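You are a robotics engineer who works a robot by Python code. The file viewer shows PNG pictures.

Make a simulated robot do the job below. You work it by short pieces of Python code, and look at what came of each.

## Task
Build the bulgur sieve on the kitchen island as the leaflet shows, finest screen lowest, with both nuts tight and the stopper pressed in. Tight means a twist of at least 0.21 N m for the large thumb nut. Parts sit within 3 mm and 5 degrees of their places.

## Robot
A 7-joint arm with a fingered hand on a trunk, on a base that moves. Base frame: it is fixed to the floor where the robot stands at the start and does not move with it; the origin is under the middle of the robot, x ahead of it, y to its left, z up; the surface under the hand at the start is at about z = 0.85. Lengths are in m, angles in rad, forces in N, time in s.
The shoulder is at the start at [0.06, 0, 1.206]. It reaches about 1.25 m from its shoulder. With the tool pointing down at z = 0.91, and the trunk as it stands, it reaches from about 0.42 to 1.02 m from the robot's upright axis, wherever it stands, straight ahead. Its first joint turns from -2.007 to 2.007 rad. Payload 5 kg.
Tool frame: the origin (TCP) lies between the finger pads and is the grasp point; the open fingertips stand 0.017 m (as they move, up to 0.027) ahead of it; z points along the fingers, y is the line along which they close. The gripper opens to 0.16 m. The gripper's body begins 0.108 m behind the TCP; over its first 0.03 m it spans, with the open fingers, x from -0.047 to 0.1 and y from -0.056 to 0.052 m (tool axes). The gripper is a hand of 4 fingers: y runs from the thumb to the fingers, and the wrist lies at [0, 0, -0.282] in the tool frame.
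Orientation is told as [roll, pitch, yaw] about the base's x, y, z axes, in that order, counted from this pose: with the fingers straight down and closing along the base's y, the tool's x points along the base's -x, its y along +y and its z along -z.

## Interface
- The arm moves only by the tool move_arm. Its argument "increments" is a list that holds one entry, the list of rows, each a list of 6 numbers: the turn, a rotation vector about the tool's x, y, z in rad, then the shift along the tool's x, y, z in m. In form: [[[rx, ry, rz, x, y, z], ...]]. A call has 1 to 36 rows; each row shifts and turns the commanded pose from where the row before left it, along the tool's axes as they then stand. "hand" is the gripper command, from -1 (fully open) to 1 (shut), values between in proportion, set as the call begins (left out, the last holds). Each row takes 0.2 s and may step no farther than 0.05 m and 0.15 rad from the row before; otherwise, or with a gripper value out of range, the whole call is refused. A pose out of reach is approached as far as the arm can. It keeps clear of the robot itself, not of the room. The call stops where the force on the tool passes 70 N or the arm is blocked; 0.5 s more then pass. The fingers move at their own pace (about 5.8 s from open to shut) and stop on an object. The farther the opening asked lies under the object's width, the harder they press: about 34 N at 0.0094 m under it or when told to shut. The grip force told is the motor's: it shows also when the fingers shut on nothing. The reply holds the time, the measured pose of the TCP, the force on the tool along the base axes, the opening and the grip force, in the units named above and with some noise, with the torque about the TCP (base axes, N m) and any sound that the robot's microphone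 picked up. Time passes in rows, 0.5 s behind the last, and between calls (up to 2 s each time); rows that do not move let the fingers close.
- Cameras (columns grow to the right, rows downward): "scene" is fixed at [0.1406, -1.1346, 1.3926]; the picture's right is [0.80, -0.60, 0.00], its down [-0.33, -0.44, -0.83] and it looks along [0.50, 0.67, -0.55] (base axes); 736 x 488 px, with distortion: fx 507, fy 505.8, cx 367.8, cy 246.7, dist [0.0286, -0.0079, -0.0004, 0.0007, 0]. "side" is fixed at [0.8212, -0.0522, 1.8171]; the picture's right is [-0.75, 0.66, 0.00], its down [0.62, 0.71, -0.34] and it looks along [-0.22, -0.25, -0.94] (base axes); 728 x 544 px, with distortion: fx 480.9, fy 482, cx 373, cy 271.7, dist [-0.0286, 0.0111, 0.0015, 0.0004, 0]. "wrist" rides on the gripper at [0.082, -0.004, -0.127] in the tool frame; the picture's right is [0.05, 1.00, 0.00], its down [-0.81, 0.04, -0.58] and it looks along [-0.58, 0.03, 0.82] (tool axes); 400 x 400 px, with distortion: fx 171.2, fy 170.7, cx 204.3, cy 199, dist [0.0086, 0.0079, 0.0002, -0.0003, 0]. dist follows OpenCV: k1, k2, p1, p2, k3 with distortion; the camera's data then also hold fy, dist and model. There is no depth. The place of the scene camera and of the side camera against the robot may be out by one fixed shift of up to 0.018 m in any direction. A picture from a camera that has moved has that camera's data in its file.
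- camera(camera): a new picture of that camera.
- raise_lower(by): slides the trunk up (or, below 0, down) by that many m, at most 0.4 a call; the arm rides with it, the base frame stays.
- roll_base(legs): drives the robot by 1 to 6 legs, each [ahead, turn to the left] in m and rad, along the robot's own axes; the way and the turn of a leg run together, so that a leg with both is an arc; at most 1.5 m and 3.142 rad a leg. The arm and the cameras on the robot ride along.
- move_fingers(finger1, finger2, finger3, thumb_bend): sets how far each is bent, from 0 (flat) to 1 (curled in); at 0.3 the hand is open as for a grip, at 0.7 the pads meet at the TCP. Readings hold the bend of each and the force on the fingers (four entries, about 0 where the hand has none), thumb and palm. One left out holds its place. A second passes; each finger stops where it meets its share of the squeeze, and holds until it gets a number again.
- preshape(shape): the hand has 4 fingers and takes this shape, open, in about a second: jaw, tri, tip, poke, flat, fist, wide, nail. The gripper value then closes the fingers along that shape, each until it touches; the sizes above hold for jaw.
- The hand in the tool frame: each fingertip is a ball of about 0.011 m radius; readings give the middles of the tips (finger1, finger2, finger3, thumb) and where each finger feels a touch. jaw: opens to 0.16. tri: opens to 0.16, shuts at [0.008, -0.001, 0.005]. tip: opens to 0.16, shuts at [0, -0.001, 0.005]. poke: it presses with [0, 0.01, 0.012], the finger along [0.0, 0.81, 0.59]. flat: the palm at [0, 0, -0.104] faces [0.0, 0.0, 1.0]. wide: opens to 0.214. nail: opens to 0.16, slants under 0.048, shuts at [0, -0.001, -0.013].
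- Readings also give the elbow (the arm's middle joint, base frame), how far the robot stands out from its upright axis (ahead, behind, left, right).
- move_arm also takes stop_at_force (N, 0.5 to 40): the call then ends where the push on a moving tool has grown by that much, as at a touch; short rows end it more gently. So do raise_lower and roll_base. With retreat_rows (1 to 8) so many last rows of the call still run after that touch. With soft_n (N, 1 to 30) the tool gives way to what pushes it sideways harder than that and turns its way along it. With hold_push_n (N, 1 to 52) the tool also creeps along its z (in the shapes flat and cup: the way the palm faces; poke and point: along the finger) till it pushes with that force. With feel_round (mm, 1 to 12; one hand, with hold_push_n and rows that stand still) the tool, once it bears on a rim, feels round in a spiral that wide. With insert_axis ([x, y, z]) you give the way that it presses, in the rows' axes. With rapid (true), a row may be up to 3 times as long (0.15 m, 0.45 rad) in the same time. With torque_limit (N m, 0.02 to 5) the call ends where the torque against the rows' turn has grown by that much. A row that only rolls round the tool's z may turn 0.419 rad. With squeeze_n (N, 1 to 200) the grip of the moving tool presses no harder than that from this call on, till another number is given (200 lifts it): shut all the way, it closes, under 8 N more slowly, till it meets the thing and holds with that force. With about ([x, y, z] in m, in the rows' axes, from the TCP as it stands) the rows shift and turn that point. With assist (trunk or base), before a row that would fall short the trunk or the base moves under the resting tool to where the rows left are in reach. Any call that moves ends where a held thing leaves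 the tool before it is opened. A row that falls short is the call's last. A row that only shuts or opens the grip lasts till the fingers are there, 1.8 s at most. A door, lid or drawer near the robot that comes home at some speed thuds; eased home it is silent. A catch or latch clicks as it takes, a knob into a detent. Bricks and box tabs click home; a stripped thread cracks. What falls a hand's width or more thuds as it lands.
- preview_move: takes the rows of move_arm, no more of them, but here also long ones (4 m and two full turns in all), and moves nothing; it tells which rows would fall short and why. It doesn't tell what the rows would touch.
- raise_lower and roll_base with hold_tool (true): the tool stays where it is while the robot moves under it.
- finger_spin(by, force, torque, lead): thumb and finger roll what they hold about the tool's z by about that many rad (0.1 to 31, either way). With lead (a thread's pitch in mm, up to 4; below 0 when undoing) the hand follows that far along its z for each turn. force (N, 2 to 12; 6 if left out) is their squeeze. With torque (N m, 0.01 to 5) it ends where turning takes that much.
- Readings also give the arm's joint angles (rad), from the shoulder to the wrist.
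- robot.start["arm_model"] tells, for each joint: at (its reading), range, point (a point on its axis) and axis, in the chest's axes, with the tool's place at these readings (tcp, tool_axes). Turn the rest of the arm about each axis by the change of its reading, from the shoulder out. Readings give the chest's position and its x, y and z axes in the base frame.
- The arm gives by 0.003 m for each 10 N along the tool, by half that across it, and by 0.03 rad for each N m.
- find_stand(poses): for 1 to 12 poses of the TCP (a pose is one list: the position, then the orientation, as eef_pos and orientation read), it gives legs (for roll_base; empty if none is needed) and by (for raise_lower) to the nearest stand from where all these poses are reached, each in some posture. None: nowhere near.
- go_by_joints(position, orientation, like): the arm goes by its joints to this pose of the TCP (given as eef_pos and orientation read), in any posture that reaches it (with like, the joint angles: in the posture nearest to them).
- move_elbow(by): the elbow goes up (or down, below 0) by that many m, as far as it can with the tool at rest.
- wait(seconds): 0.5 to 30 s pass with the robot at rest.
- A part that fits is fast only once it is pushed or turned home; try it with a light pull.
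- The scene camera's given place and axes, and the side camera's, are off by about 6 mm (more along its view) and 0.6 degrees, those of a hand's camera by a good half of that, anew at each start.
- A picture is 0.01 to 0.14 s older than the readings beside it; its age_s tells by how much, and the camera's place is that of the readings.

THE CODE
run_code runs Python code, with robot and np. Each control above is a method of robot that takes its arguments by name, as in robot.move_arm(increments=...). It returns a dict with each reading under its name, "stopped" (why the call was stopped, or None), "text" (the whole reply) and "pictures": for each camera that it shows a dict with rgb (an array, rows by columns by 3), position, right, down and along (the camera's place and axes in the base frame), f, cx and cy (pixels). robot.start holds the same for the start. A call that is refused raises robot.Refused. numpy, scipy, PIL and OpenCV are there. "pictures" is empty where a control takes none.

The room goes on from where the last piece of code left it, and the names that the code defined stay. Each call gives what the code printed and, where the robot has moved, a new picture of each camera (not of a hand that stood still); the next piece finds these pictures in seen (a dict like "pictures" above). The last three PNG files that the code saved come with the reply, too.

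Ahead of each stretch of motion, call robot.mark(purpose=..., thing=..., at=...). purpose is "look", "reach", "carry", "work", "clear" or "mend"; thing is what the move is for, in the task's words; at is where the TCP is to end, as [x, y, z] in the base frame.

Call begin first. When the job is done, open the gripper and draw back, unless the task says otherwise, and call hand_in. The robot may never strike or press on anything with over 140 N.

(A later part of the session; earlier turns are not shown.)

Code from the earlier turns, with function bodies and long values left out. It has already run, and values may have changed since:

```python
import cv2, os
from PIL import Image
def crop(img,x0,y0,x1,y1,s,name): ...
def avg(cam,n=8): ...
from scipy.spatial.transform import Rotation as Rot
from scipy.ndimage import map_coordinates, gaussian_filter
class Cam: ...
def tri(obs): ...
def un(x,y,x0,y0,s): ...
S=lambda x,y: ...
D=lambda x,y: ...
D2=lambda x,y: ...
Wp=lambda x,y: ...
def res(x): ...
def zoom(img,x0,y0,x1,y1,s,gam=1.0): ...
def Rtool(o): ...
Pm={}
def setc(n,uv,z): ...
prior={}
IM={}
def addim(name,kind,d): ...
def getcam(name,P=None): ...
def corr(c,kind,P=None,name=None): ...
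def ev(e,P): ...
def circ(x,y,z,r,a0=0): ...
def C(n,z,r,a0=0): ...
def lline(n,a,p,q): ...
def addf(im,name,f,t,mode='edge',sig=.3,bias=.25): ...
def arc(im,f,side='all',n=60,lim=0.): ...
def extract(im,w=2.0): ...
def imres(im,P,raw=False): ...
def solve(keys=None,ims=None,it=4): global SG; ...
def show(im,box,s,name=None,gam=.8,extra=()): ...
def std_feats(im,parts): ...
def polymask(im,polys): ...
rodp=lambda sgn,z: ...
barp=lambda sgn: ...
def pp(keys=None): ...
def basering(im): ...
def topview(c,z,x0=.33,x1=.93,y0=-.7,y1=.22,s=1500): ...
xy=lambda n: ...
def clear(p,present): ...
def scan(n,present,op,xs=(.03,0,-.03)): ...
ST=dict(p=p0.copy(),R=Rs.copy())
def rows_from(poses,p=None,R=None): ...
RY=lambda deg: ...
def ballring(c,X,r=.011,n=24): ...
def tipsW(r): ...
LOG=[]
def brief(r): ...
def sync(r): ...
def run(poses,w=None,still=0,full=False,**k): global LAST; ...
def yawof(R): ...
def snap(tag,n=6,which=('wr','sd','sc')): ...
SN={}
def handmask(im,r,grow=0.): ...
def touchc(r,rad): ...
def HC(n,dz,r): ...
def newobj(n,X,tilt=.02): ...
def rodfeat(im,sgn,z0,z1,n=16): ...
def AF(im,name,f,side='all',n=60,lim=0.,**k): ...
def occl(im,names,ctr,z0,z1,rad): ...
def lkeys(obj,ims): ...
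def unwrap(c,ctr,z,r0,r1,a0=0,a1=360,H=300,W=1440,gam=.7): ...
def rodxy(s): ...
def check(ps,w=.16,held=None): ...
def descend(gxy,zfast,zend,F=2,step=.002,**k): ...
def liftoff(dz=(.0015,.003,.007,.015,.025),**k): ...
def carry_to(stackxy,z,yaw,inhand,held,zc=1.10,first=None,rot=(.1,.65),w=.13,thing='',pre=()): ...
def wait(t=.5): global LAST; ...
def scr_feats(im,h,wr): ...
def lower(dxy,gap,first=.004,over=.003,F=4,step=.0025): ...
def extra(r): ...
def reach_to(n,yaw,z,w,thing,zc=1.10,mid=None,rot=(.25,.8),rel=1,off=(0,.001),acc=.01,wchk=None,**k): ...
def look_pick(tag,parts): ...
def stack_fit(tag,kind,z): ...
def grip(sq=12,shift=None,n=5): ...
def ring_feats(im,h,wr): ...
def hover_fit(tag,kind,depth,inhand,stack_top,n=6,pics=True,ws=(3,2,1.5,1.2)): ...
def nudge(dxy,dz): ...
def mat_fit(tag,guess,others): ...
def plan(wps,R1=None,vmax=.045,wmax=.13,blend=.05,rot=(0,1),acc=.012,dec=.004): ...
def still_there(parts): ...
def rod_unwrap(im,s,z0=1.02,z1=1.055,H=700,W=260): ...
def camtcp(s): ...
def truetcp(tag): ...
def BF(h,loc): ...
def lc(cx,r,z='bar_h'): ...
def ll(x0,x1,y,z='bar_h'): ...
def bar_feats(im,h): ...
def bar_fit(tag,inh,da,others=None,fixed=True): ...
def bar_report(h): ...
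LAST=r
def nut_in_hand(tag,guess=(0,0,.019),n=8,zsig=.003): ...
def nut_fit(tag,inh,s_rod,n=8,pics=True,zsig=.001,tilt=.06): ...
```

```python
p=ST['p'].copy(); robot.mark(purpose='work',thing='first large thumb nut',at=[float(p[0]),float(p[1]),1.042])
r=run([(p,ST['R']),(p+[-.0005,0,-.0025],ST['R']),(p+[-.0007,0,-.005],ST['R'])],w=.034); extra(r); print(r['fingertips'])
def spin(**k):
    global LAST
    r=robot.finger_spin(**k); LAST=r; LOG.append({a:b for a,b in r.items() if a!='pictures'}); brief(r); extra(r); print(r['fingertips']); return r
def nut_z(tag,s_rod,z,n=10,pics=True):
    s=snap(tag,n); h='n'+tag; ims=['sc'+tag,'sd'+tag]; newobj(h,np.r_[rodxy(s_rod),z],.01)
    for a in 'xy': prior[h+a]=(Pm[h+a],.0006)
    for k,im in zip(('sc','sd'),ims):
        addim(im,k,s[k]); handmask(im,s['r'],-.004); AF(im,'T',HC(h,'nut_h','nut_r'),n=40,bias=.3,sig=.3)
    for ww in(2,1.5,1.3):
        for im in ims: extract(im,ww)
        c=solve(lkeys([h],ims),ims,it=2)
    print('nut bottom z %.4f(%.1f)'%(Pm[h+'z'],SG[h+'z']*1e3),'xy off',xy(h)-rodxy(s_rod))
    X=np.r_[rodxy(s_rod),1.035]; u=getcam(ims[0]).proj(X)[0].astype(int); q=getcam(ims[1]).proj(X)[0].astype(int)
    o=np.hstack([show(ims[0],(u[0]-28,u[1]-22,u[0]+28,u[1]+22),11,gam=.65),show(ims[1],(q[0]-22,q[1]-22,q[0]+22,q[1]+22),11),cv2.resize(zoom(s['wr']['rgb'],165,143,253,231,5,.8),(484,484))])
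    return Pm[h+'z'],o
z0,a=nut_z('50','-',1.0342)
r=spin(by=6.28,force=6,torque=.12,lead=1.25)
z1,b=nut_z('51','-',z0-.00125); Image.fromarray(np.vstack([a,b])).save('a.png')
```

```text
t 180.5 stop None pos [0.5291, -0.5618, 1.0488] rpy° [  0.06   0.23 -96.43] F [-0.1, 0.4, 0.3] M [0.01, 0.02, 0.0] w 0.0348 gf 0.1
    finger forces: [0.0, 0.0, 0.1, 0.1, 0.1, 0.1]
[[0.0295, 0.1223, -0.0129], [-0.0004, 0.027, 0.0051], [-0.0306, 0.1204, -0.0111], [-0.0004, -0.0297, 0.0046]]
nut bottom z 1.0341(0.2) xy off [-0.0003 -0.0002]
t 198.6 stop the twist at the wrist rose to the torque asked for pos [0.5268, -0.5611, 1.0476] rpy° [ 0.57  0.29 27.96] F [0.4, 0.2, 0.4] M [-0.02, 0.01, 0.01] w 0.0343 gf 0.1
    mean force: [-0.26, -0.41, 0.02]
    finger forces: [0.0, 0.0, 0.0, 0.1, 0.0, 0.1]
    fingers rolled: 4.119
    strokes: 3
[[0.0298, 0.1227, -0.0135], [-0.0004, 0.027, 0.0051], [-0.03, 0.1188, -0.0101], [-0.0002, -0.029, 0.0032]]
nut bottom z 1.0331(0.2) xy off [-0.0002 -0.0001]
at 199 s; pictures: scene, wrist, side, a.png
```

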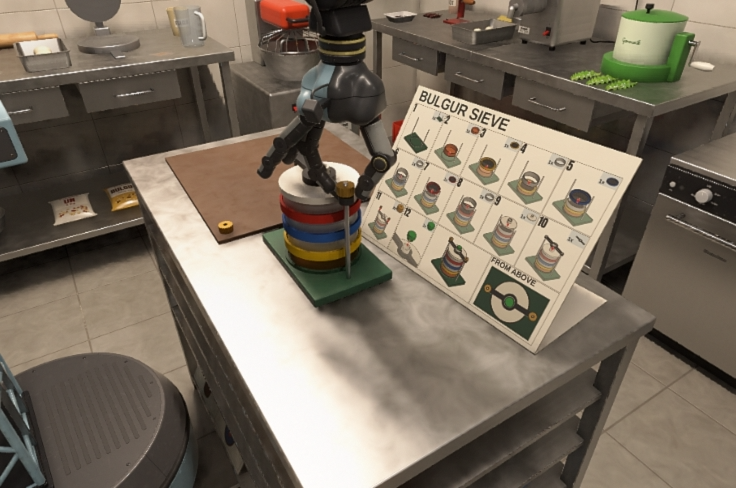

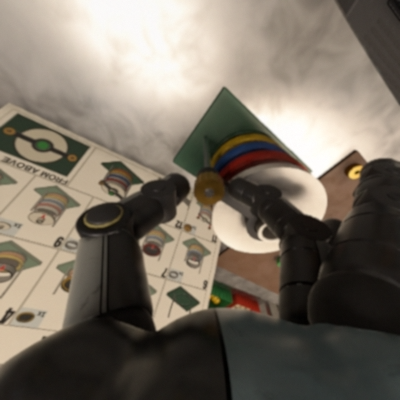

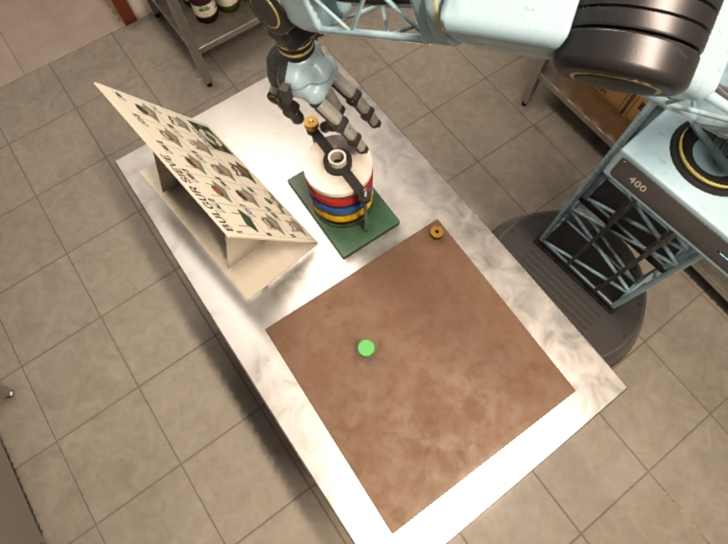

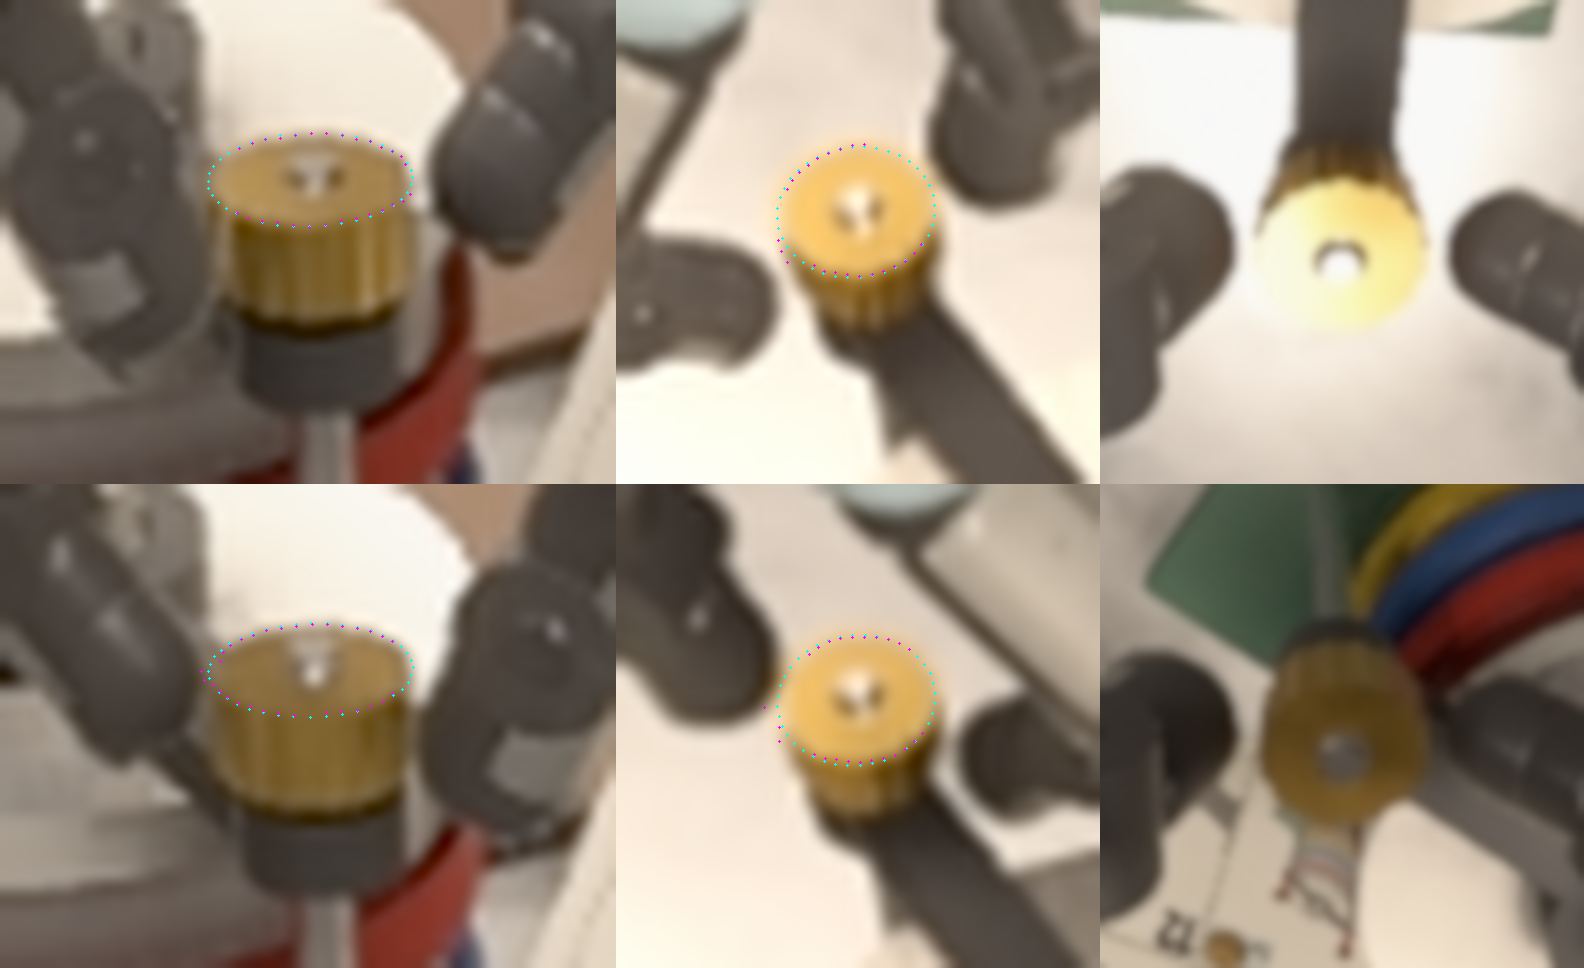

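```python
print(LAST['text'])
def shift_between(A,B,box):
    x0,y0,x1,y1=box; f=lambda I:(lambda g:(g-gaussian_filter(g,3)).astype(np.float32))(np.log(I.mean(2)+10))[y0:y1,x0:x1]
    w=np.eye(2,3,dtype=np.float32)
    try: cc,w=cv2.findTransformECC(f(A),f(B),w,cv2.MOTION_TRANSLATION,(3,100,1e-5),None,1); return np.round(w[:,2],2),round(cc,2)
    except Exception as e: return None
def base_fit(tag,wrist=False):
    s=SN[tag]; ims=['scb','sdb']; keep=dict(Pm)
    for k,im in zip(('sc','sd'),ims):
        addim(im,k,s[k]); handmask(im,s['r'],.004); std_feats(im,['base']); occl(im,['be'],xy('b'),.87,1.03,.072)
        if k=='sc': rodfeat(im,'-',.01,.13,24)
    for w in(3,1.5):
        for im in ims: extract(im,w)
        c=solve(['bx','by','ba'],ims,it=2)
    d=np.array([Pm[k]-keep[k] for k in('bx','by','ba')]); Pm.update(keep)
    for im in ims: del IM[im]
    return d
B0=base_fit('37'); print(B0,base_fit('50')-B0,base_fit('51')-B0)
print(shift_between(SN['50']['sd']['rgb'],SN['51']['sd']['rgb'],(320,170,375,225)),shift_between(SN['50']['sc']['rgb'],SN['51']['sc']['rgb'],(280,205,365,265)))
Image.fromarray(np.hstack([zoom(SN[t]['sd']['rgb'],280,80,400,260,6) for t in('50','51')])).save('a.png')
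```

```text
clock: 198.6
eef_pos: [0.5268, -0.5611, 1.0476]
orientation: [0.01, 0.005, 0.488]
force: [0.4, 0.2, 0.4]
mean force: [-0.26, -0.41, 0.02]
moment: [-0.02, 0.01, 0.01]
grip_width: 0.0343
grasp_force: 0.1
shape: tip
bend: [0.03, 0.62, 0.07, 0.61]
finger forces: [0.0, 0.0, 0.0, 0.1, 0.0, 0.1]
fingertips: [[0.0298, 0.1227, -0.0135], [-0.0004, 0.027, 0.0051], [-0.03, 0.1188, -0.0101], [-0.0002, -0.029, 0.0032]]
joint angles: [0.295, 0.867, -0.925, 1.562, 0.744, 1.108, 2.822]
elbow: [0.4308, -0.1496, 1.5125]
trunk travel left (down, up): [-0.563, 0.427]
robot x, y, heading: [0.0006, -0.0003, 0.002]
stands out: [0.584, 0.31, 0.35, 0.641]
chest position: [0.001, 0.0002, 1.2082]
chest axes: [[1.0, 0.0, -0.0001], [0.0, 1.0, 0.0001], [0.0001, -0.0001, 1.0]]
fingers rolled: 4.119
strokes: 3
stopped: the twist at the wrist rose to the torque asked for
[ 0.0001 -0.0005 -0.0003] [-0.0001 -0.      0.0001] [-0.0001 -0.0001  0.0007]
(array([-0.23,  0.11], dtype=float32), 0.98) (array([ 0.17, -0.03], dtype=float32), 0.94)
at 199 s; pictures: a.png
```

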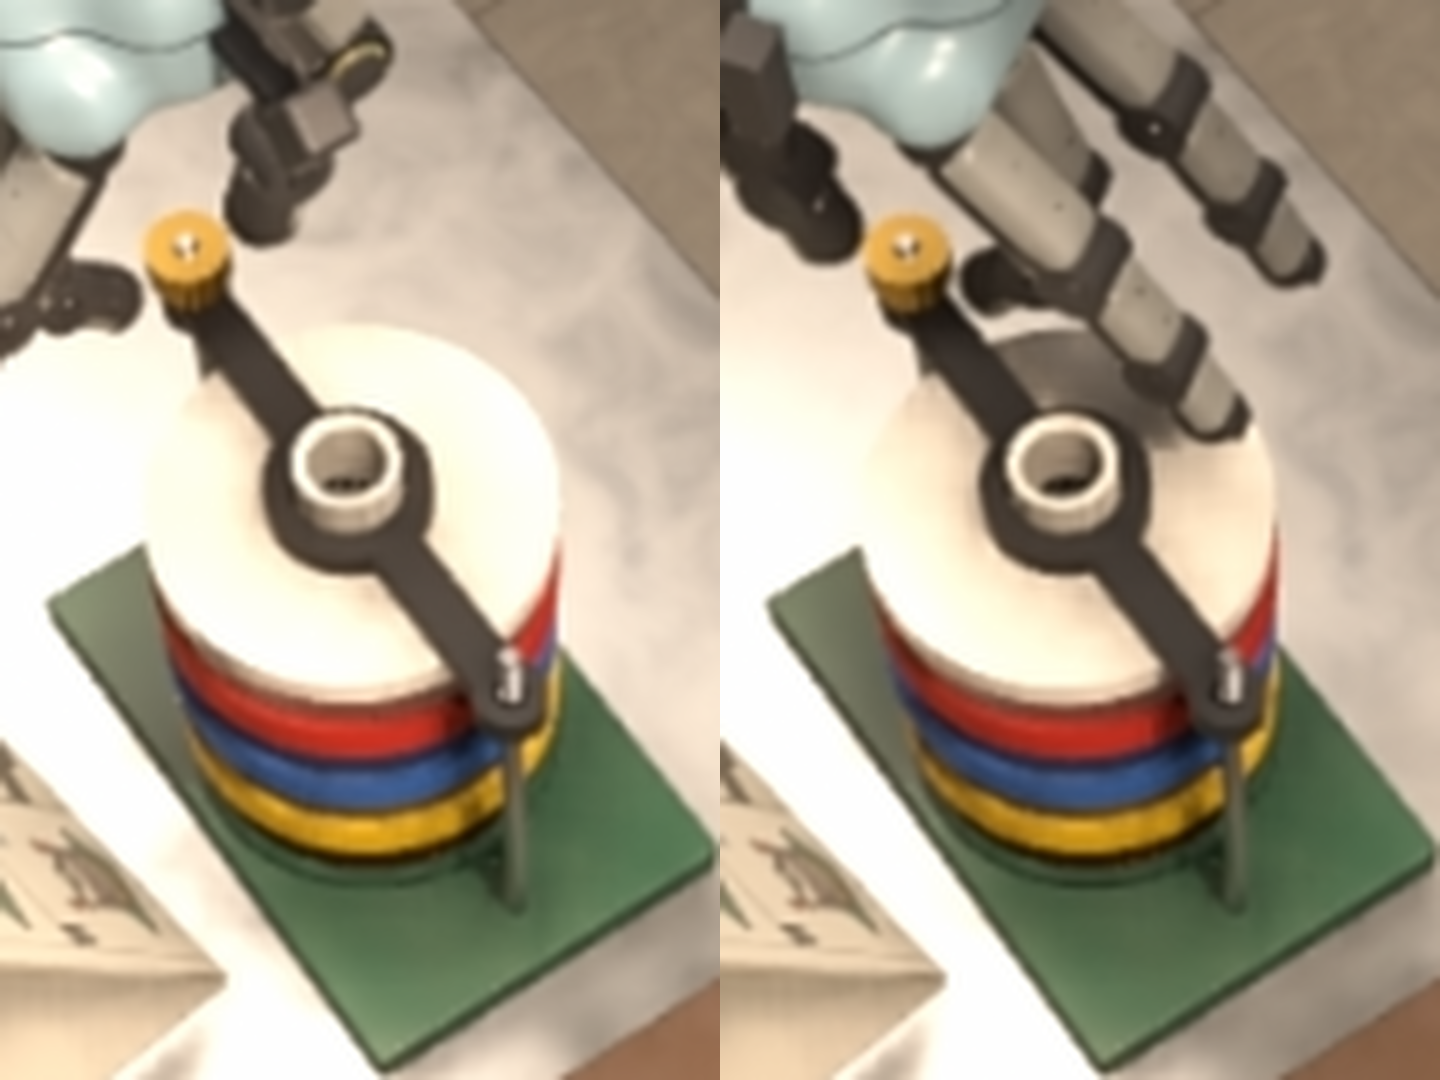

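```python
import inspect
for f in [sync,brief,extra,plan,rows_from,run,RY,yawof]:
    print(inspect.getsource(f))
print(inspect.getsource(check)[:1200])
print(robot.start['arm_model'])
z,o=nut_z('52','-',1.033); Image.fromarray(o).save('a.png')
s=SN['52']; Image.fromarray(np.clip(s['sc']['rgb'],0,255).astype(np.uint8)).resize((1472,976)).save('b.png'); Image.fromarray(np.clip(s['wr']['rgb'],0,255).astype(np.uint8)).resize((1000,1000)).save('c.png')
for l in LOG[-4:]: print(l['text'][:900],'\n')
```

```text
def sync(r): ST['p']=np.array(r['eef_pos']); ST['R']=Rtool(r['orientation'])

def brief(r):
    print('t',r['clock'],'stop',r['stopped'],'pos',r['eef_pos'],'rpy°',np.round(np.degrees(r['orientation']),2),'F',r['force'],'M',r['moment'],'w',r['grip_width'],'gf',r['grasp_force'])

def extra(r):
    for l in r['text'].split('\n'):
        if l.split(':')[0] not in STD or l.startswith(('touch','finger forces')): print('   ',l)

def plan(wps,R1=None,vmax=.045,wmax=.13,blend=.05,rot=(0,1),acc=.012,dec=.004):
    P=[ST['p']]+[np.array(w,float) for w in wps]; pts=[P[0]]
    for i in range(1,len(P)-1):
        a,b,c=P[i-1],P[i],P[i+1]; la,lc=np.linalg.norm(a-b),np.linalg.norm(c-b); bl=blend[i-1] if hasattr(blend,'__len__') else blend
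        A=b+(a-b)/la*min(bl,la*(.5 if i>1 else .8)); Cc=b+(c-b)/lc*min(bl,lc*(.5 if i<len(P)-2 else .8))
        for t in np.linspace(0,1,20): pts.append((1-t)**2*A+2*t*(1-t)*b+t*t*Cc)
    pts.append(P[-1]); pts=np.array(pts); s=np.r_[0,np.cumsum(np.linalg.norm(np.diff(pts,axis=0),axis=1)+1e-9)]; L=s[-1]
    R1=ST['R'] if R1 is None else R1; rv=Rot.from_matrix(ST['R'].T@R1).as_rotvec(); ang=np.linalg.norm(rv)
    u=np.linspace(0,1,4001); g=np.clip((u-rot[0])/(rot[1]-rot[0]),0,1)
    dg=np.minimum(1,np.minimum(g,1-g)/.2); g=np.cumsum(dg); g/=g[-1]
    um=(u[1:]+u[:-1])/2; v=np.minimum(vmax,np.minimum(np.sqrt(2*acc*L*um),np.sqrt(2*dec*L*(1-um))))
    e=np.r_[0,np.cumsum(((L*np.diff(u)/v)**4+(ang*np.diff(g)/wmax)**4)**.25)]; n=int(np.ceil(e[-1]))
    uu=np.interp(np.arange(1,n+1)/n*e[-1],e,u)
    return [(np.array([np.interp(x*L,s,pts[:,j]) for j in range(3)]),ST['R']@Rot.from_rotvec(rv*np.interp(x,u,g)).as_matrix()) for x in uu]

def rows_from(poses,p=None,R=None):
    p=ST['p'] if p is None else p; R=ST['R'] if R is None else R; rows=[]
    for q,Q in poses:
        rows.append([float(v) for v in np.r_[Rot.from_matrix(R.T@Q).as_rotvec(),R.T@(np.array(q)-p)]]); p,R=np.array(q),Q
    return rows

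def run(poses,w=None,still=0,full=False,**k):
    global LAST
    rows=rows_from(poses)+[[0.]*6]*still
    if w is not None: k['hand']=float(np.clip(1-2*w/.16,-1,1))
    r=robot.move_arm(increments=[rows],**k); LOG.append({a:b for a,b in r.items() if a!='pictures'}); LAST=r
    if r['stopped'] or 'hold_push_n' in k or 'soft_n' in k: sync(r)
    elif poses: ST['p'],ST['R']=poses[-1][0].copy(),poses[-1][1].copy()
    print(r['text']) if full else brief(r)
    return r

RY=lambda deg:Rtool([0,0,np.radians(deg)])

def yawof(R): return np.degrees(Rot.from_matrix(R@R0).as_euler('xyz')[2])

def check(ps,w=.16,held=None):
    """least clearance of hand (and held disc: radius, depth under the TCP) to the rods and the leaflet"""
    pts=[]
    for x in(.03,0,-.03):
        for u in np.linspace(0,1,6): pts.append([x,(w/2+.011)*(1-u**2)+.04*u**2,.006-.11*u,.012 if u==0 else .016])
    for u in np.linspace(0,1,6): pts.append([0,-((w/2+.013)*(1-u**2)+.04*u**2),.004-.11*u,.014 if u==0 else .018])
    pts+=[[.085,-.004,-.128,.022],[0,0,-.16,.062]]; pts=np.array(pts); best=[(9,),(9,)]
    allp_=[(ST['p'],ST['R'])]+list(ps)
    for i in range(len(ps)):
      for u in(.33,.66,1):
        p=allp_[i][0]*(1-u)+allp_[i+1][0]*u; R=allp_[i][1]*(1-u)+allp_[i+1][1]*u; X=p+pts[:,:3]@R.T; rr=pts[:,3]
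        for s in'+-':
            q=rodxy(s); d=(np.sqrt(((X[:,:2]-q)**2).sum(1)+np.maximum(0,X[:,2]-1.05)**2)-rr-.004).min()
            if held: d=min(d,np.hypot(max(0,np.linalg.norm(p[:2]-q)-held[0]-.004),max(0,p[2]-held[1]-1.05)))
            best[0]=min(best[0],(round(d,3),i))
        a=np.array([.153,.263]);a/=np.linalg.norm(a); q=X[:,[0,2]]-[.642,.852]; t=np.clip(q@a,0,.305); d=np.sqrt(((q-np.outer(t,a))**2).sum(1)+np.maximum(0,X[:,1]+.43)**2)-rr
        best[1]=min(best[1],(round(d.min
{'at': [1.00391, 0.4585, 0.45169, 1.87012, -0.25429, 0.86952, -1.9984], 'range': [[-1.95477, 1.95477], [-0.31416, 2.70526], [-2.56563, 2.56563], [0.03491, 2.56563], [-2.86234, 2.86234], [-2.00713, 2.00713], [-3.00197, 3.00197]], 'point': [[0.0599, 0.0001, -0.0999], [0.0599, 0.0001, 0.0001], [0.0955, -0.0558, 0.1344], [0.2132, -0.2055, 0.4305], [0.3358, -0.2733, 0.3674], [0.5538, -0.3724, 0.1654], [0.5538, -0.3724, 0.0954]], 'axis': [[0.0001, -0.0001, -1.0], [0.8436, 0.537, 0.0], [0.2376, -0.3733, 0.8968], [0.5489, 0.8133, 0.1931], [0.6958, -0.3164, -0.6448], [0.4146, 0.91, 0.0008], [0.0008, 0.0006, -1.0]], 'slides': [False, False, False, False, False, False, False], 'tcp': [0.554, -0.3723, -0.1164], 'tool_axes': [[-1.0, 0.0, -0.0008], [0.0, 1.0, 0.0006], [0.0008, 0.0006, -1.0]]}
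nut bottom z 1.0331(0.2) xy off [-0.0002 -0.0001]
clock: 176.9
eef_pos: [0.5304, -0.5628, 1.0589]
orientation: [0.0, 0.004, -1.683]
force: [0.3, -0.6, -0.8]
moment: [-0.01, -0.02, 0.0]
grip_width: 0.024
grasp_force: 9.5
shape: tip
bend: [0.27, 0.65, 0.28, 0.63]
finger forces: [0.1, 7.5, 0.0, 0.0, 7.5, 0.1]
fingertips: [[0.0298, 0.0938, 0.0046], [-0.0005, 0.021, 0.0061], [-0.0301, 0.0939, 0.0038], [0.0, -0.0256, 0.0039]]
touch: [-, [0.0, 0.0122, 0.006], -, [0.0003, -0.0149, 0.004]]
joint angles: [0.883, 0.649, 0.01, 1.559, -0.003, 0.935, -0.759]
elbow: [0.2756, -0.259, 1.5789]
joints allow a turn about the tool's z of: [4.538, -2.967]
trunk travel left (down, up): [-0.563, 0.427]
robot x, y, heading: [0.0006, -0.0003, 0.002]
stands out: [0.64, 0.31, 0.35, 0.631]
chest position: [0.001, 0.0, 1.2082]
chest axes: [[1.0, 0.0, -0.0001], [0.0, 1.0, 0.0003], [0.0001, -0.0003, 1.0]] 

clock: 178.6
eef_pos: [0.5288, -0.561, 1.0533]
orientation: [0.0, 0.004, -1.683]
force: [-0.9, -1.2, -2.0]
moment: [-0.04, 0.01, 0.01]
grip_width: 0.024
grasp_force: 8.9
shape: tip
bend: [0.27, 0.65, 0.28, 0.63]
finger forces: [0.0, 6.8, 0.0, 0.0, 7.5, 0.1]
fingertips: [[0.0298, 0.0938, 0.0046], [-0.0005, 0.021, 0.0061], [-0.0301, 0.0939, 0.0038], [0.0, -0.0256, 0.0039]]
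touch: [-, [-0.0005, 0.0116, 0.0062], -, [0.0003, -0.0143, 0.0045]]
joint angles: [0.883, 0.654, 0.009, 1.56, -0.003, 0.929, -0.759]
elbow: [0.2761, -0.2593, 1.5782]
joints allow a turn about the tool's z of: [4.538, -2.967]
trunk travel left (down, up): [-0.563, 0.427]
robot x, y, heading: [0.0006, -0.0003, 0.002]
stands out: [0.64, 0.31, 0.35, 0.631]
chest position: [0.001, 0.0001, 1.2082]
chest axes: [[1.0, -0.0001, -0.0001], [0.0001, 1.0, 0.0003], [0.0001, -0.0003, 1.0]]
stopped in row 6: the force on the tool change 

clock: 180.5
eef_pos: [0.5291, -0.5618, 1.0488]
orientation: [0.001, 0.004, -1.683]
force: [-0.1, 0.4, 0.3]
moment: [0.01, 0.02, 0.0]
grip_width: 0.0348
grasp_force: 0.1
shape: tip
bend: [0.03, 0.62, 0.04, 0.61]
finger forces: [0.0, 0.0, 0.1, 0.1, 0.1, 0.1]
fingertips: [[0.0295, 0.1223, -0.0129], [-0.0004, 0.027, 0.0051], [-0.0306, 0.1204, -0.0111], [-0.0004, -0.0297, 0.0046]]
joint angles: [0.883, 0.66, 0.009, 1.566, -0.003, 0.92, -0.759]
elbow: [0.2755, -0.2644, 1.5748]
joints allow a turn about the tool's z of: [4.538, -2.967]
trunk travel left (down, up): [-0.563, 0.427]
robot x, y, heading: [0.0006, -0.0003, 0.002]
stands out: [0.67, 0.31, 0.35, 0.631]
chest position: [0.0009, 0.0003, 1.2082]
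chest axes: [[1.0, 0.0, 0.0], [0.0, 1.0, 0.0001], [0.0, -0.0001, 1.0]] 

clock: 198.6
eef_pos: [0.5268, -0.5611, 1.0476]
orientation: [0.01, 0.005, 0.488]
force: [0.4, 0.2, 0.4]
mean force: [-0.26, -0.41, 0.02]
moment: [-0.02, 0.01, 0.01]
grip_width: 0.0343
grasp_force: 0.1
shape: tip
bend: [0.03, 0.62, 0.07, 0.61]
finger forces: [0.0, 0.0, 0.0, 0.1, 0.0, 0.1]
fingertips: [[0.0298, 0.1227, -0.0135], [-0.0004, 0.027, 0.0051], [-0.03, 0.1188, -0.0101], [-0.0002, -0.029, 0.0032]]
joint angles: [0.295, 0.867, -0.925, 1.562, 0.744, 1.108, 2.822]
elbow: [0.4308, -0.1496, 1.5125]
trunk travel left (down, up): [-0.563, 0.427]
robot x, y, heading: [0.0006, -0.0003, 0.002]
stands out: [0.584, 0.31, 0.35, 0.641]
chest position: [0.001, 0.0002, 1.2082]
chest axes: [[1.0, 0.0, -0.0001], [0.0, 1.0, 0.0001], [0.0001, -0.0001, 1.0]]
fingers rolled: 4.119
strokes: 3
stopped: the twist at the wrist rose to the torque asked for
at 199 s; pictures: a.png, b.png, c.png
```

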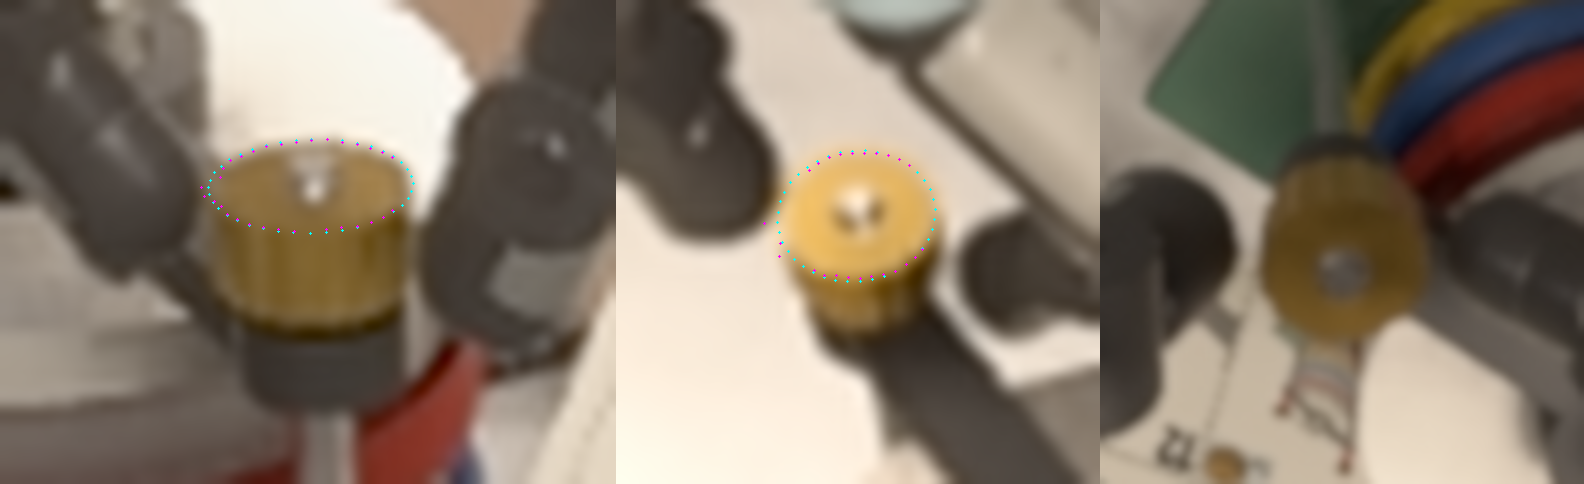

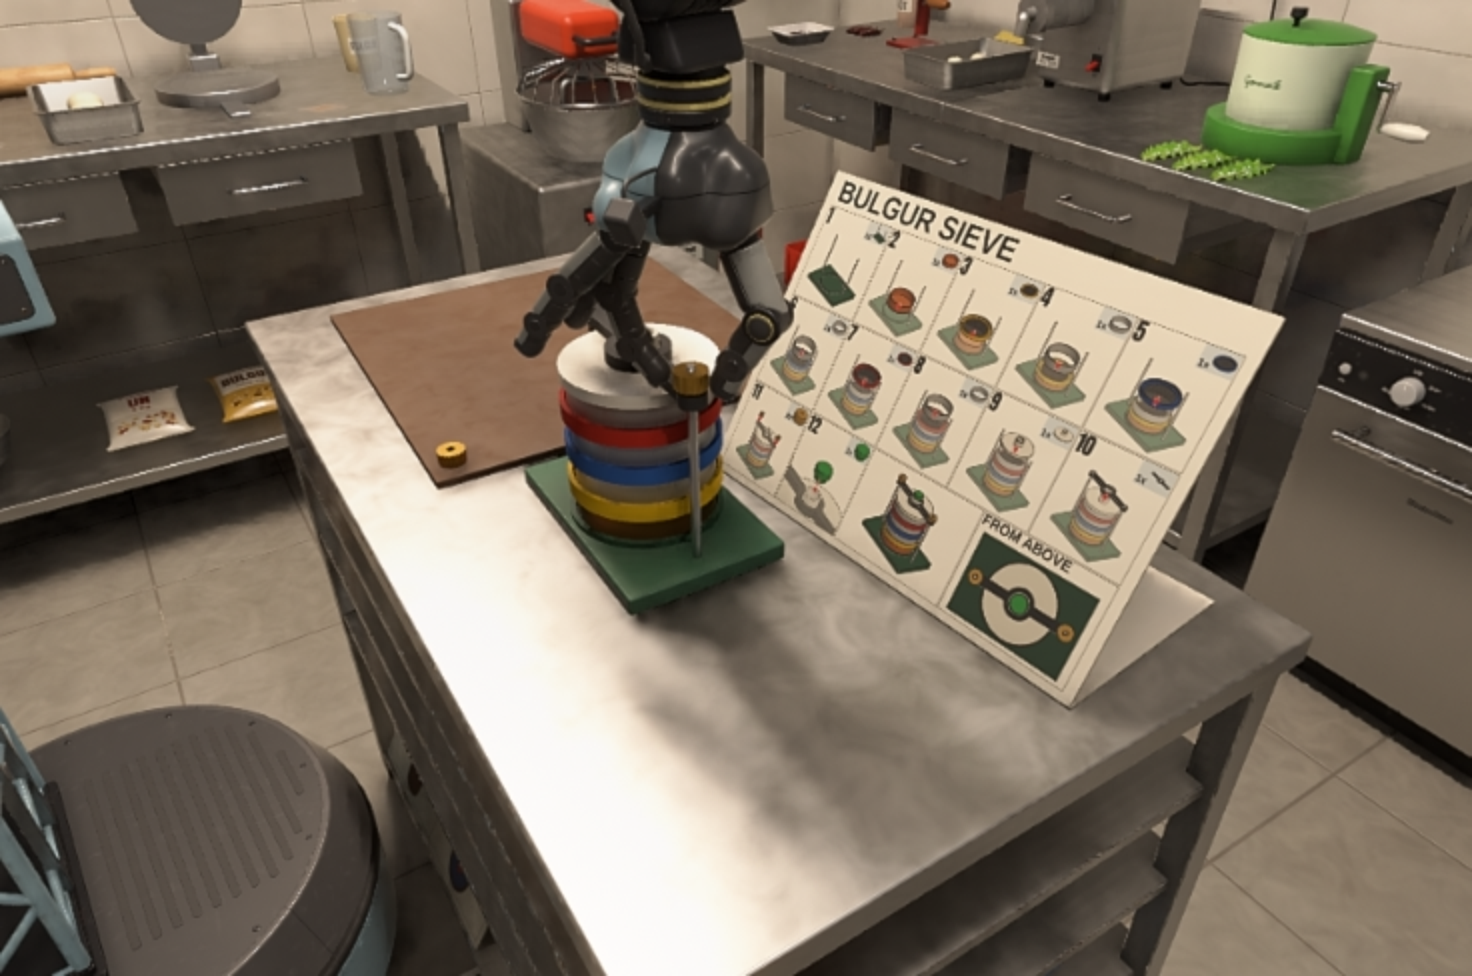

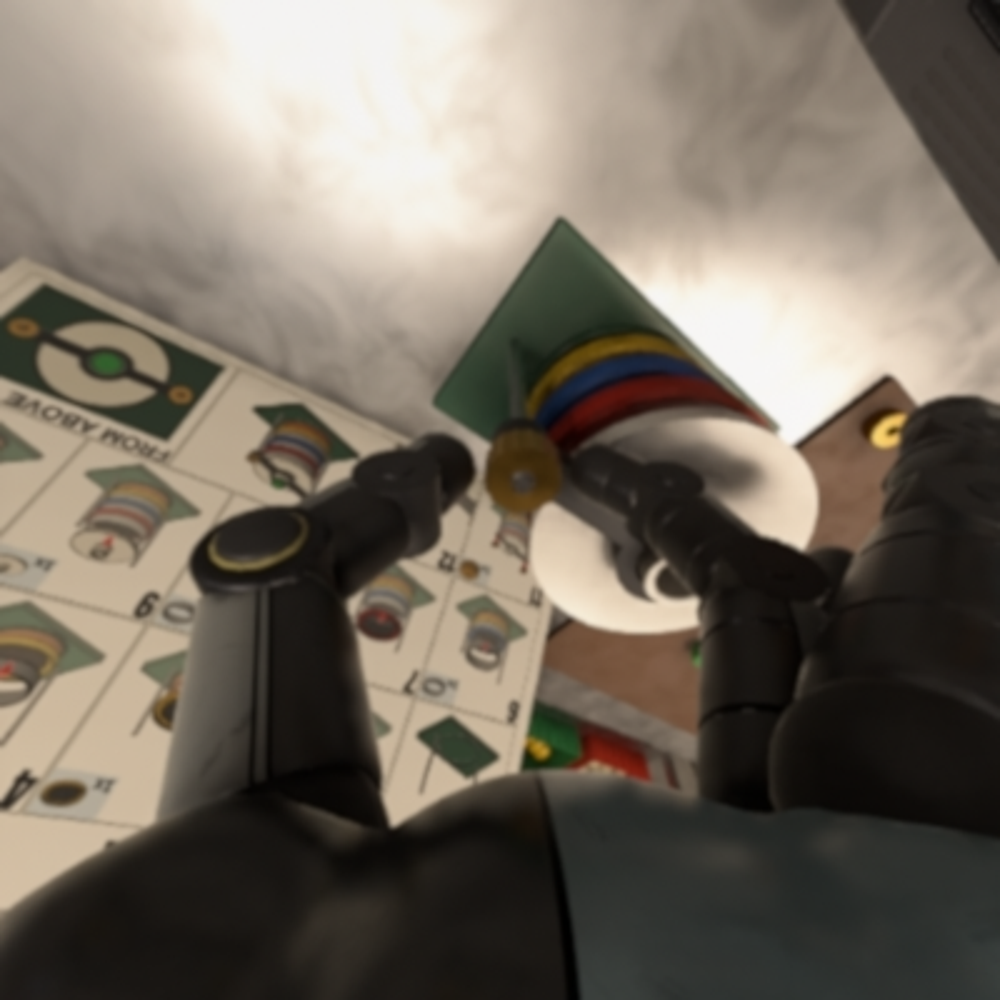

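```python
v=nut_in_hand('53',guess=(0,0,.0145),zsig=.001)
print(truetcp('53'),LAST['eef_pos'],rodxy('-'))
Rt=Rtool(LAST['orientation']); print('nut-tcp in base',Rt@v)
show('w53',(160,140,260,240),8,'a.png')
print(base_fit('53')-B0)
sync(LAST)
def rollrows(a,mx=.40,ramp=(.12,.26)):
    s=np.sign(a); a=abs(a); rp=list(ramp)
    while rp and a<2*sum(rp)+rp[-1]: rp=rp[:-1]
    rest=a-2*sum(rp); m=mx if len(rp)==len(ramp) else ramp[len(rp)]; n=int(np.ceil(rest/m))
    return [[0.,0.,float(s*x),0.,0.,0.] for x in rp+[rest/n]*n+rp[::-1]]
p1=np.array([.5280,-.5615,1.0495])
rows=rows_from([(ST['p']*.5+p1*.5,Rtool([.005,.0025,np.radians(24)])),(p1,RY(32))])
print(rows)
rows=rows_from([(ST['p']*.5+p1*.5,Rtool([.005,.0025,np.radians(32)])),(p1,RY(40))])+rollrows(-np.radians(270))
print(robot.preview_move(increments=[rows])['text'])
```

```text
n53x=0.5292(0.6)  n53y=-0.5615(0.4)  n53z=1.0332(0.9)  n53tx=-0.0404(32.0)  n53ty=-0.0099(26.0)
(np.float64(20.840505429362985), 45) nut bottom centre in hand [-0.002   0.0003  0.0145]
[ 0.5277 -0.5628  1.0477] [0.5268, -0.5611, 1.0476] [ 0.5279 -0.5617]
nut-tcp in base [ 0.0014  0.0013 -0.0145]
[-0.0002 -0.0001  0.0008]
[[0.004738803418916996, -0.0030173360725919535, 0.06909988963824587, -0.0004314359179916853, -0.0004484262080721664, -0.0009567010946898448], [0.005166404556906106, -0.0021468663981586054, -0.13963222631321417, -0.0004644034897577352, -0.0004219899429129863, -0.0009532858368721606]]
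every row is in reach
fingertips at the last pose, as now bent (base frame): [[0.603, -0.459, 1.063], [0.549, -0.544, 1.044], [0.638, -0.507, 1.061], [0.506, -0.58, 1.046]]
at 199 s; pictures: scene, wrist, side, a.png
```

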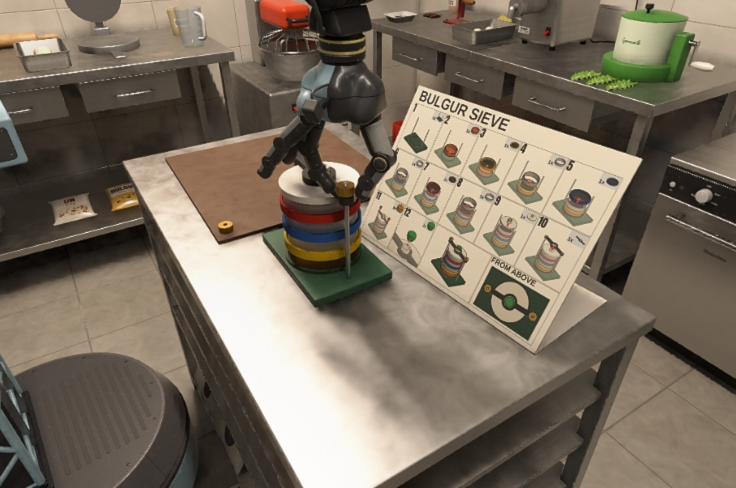

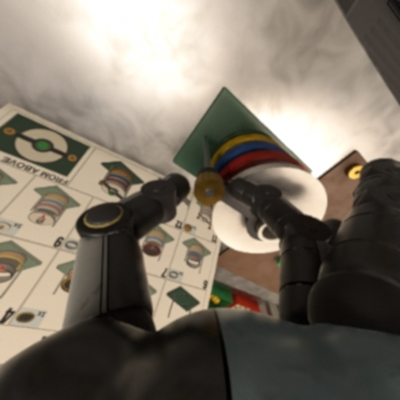

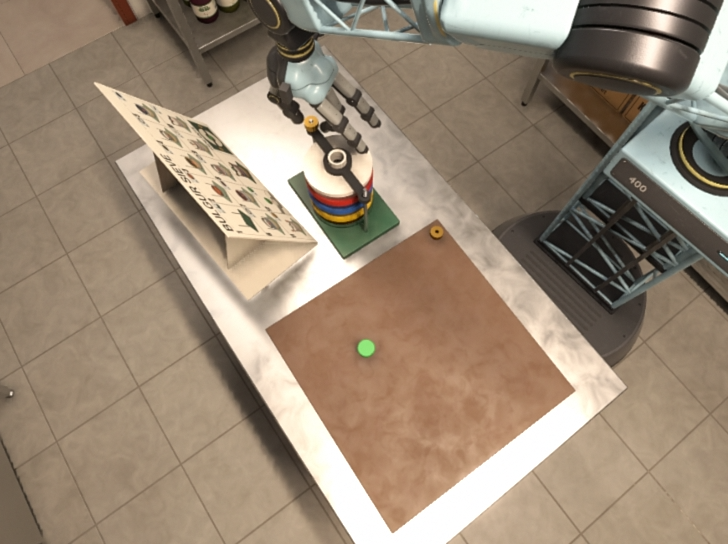

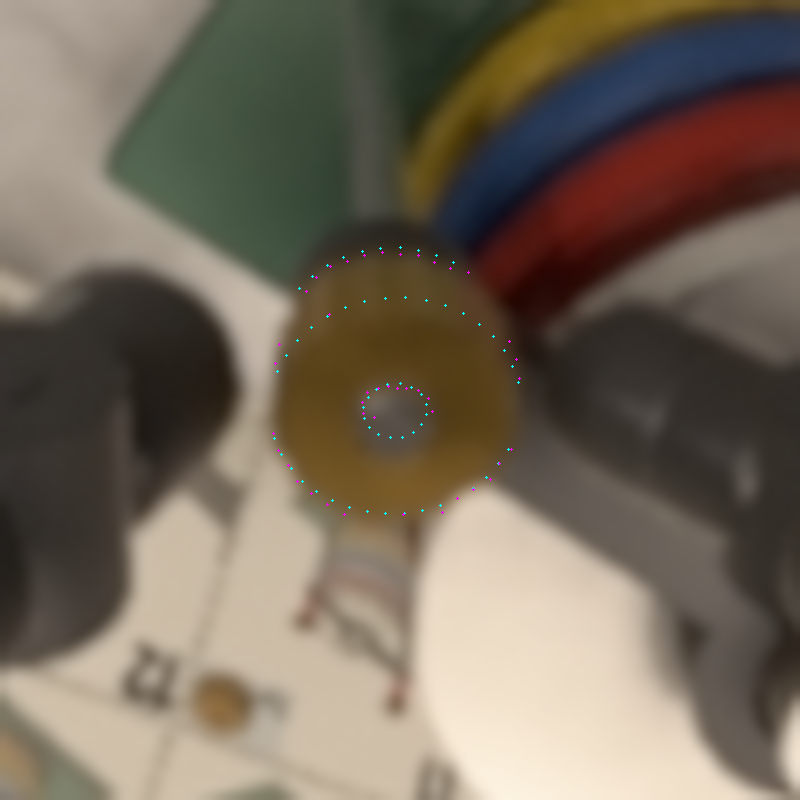

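```python
def mv(rows,w=None,full=False,**k):
    """raw rows; keeps the commanded pose"""
    global LAST
    if w is not None: k['hand']=float(np.clip(1-2*w/.16,-1,1))
    r=robot.move_arm(increments=[rows],**k); LOG.append({a:b for a,b in r.items() if a!='pictures'}); LAST=r
    if r['stopped'] or 'hold_push_n' in k or 'soft_n' in k: sync(r)
    else:
        for x in rows: ST['p']=ST['p']+ST['R']@np.array(x[3:]); ST['R']=ST['R']@Rot.from_rotvec(x[:3]).as_matrix()
    print(r['text']) if full else brief(r)
    return r
p1=np.array([.5280,-.5608,1.0493])
rows=rows_from([(ST['p']*.3+p1*.7,Rtool([.005,.0025,np.radians(31)])),(p1,RY(39))])
a=np.radians(271); rows+=[[0,0,-.26,0,0,0]]; rest=a-.26-.26-.12; n=int(np.ceil(rest/.41)); rows+=[[0,0,-rest/n,0,0,0]]*n+[[0,0,-.26,0,0,0],[0,0,-.12,0,0,0]]
robot.mark(purpose='work',thing='first thumb nut',at=[float(x) for x in p1])
r=mv(rows,w=.038,full=True,torque_limit=.25)
v=nut_in_hand('54',guess=(0,0,.016),zsig=.001); Rt=Rtool(LAST['orientation']); print('nut-tcp in base',Rt@v)
show('w54',(160,140,260,240),8,'a.png')
```

```text
clock: 202.4
eef_pos: [0.528, -0.5604, 1.0483]
orientation: [-0.001, -0.003, -0.864]
force: [-0.1, 0.4, 0.3]
moment: [-0.01, 0.0, -0.01]
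grip_width: 0.0377
grasp_force: 0.0
shape: tip
bend: [0.02, 0.61, 0.02, 0.6]
finger forces: [0.1, 0.1, 0.0, 0.1, 0.1, 0.0]
fingertips: [[0.0298, 0.1227, -0.0135], [-0.0003, 0.0296, 0.006], [-0.0297, 0.1248, -0.015], [-0.0002, -0.0319, 0.0039]]
joint angles: [1.014, 0.663, 0.204, 1.573, -0.159, 0.92, -1.464]
elbow: [0.2446, -0.2847, 1.5762]
joints allow a turn about the tool's z of: [5.236, -2.094]
trunk travel left (down, up): [-0.563, 0.427]
robot x, y, heading: [0.0006, -0.0003, 0.002]
stands out: [0.661, 0.31, 0.35, 0.627]
chest position: [0.0012, 0.0004, 1.2082]
chest axes: [[1.0, 0.0, -0.0003], [0.0, 1.0, 0.0], [0.0003, 0.0, 1.0]]
n54x=0.5292(0.5)  n54y=-0.5625(0.5)  n54z=1.0328(0.9)  n54tx=0.0010(26.3)  n54ty=0.0019(29.3)
(np.float64(15.694689996320953), 51) nut bottom centre in hand [-0.0014  0.0002  0.0159]
nut-tcp in base [ 0.0011 -0.001  -0.0159]
at 202 s; pictures: scene, wrist, side, a.png
```

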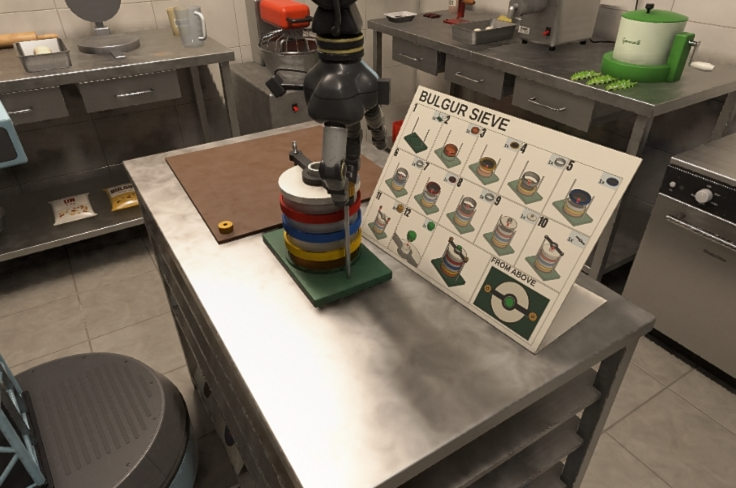

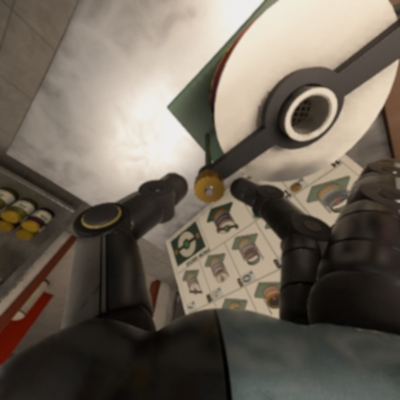

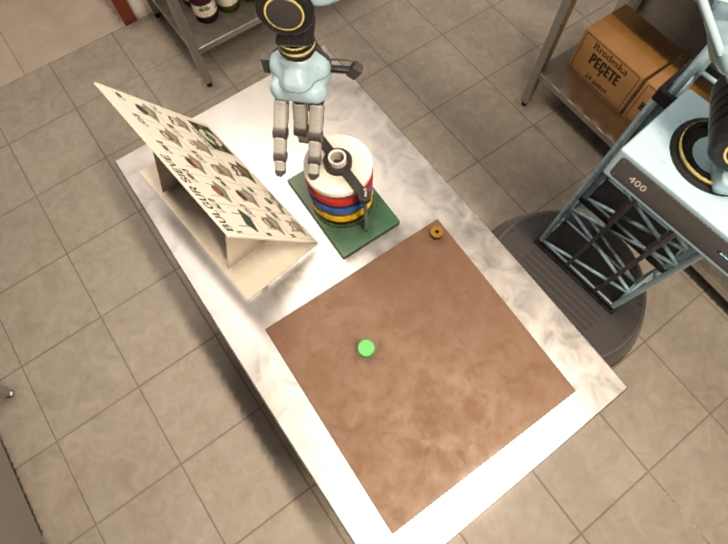

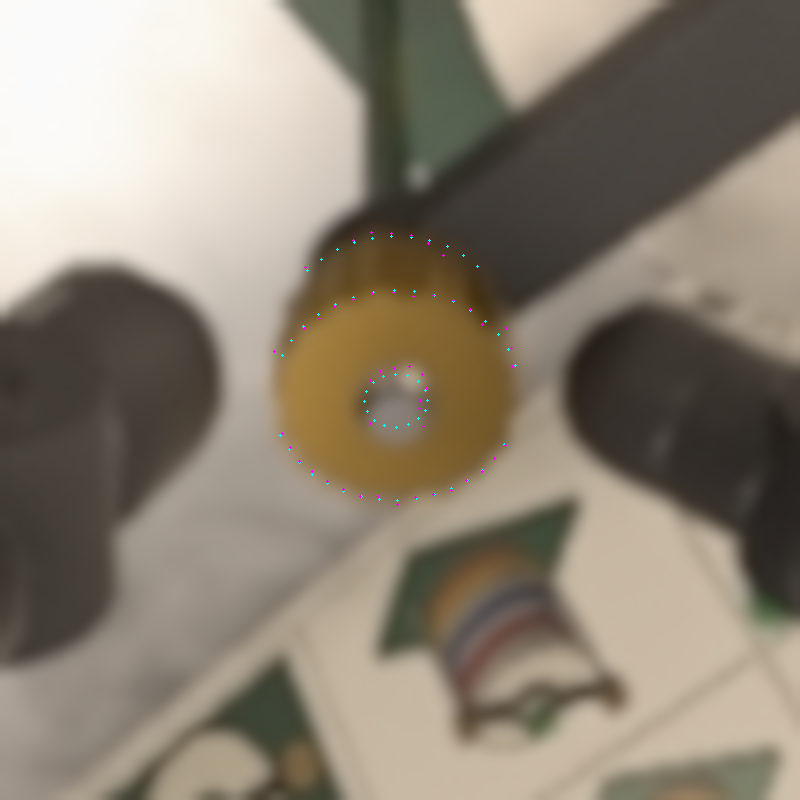

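```python
robot.mark(purpose='work',thing='first thumb nut',at=[.5286,-.5610,1.0485])
r=run([(ST['p']+[.0006,-.0005,0],ST['R'])],w=.021,still=2,squeeze_n=6,full=True)
if np.hypot(*r['force'][:2])<3 and r['grasp_force']>2:
    r=mv(rollrows(np.radians(272)),full=True,torque_limit=.12,stop_at_force=5)
    z,o=nut_z('55','-',1.032); Image.fromarray(o).save('a.png'); print(base_fit('55')-B0)
```

```text
clock: 204.1
eef_pos: [0.528, -0.5605, 1.0481]
orientation: [-0.001, -0.002, -0.867]
force: [0.1, 0.4, 1.6]
mean force: [0.48, 0.4, 0.01]
moment: [0.02, -0.01, 0.03]
grip_width: 0.0245
grasp_force: 5.8
shape: tip
bend: [0.18, 0.64, 0.2, 0.64]
finger forces: [0.0, 4.4, 0.1, 0.0, 4.0, 0.0]
fingertips: [[0.0302, 0.1035, 0.0008], [0.0004, 0.0218, 0.0064], [-0.0302, 0.1024, 0.0014], [0.0001, -0.0239, 0.004]]
touch: [-, [-0.0009, 0.014, 0.0062], -, [0.0013, -0.0135, 0.0045]]
joint angles: [1.014, 0.663, 0.202, 1.573, -0.157, 0.92, -1.461]
elbow: [0.2446, -0.2847, 1.5762]
joints allow a turn about the tool's z of: [5.236, -2.094]
trunk travel left (down, up): [-0.563, 0.427]
robot x, y, heading: [0.0006, -0.0003, 0.002]
stands out: [0.644, 0.31, 0.35, 0.627]
chest position: [0.001, 0.0002, 1.2082]
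chest axes: [[1.0, 0.0, -0.0001], [0.0, 1.0, 0.0002], [0.0001, -0.0002, 1.0]]
clock: 208.0
eef_pos: [0.5291, -0.5611, 1.0486]
orientation: [0.001, -0.002, 0.665]
force: [-1.2, 0.2, 0.3]
moment: [0.03, -0.01, 0.0]
grip_width: 0.0236
grasp_force: 5.9
shape: tip
bend: [0.19, 0.64, 0.23, 0.64]
finger forces: [0.0, 5.7, 0.0, 0.1, 4.5, 0.0]
fingertips: [[0.0303, 0.1012, 0.0024], [0.0004, 0.0218, 0.0064], [-0.03, 0.0989, 0.0033], [0.0001, -0.0239, 0.004]]
touch: [-, [-0.0011, 0.0139, 0.0064], -, [0.0021, -0.0132, 0.0036]]
joint angles: [0.305, 0.85, -0.897, 1.567, 0.724, 1.087, 2.656]
elbow: [0.4251, -0.1494, 1.5172]
joints allow a turn about the tool's z of: [0.524, -6.283]
trunk travel left (down, up): [-0.563, 0.427]
robot x, y, heading: [0.0006, -0.0003, 0.002]
stands out: [0.59, 0.31, 0.35, 0.639]
chest position: [0.001, 0.0002, 1.2082]
chest axes: [[1.0, 0.0001, -0.0001], [-0.0001, 1.0, 0.0002], [0.0001, -0.0002, 1.0]]
nut bottom z 1.0323(0.1) xy off [-0.0003  0.0001]
[-0.0002 -0.0001  0.001 ]
at 208 s; pictures: scene, wrist, side, a.png
```

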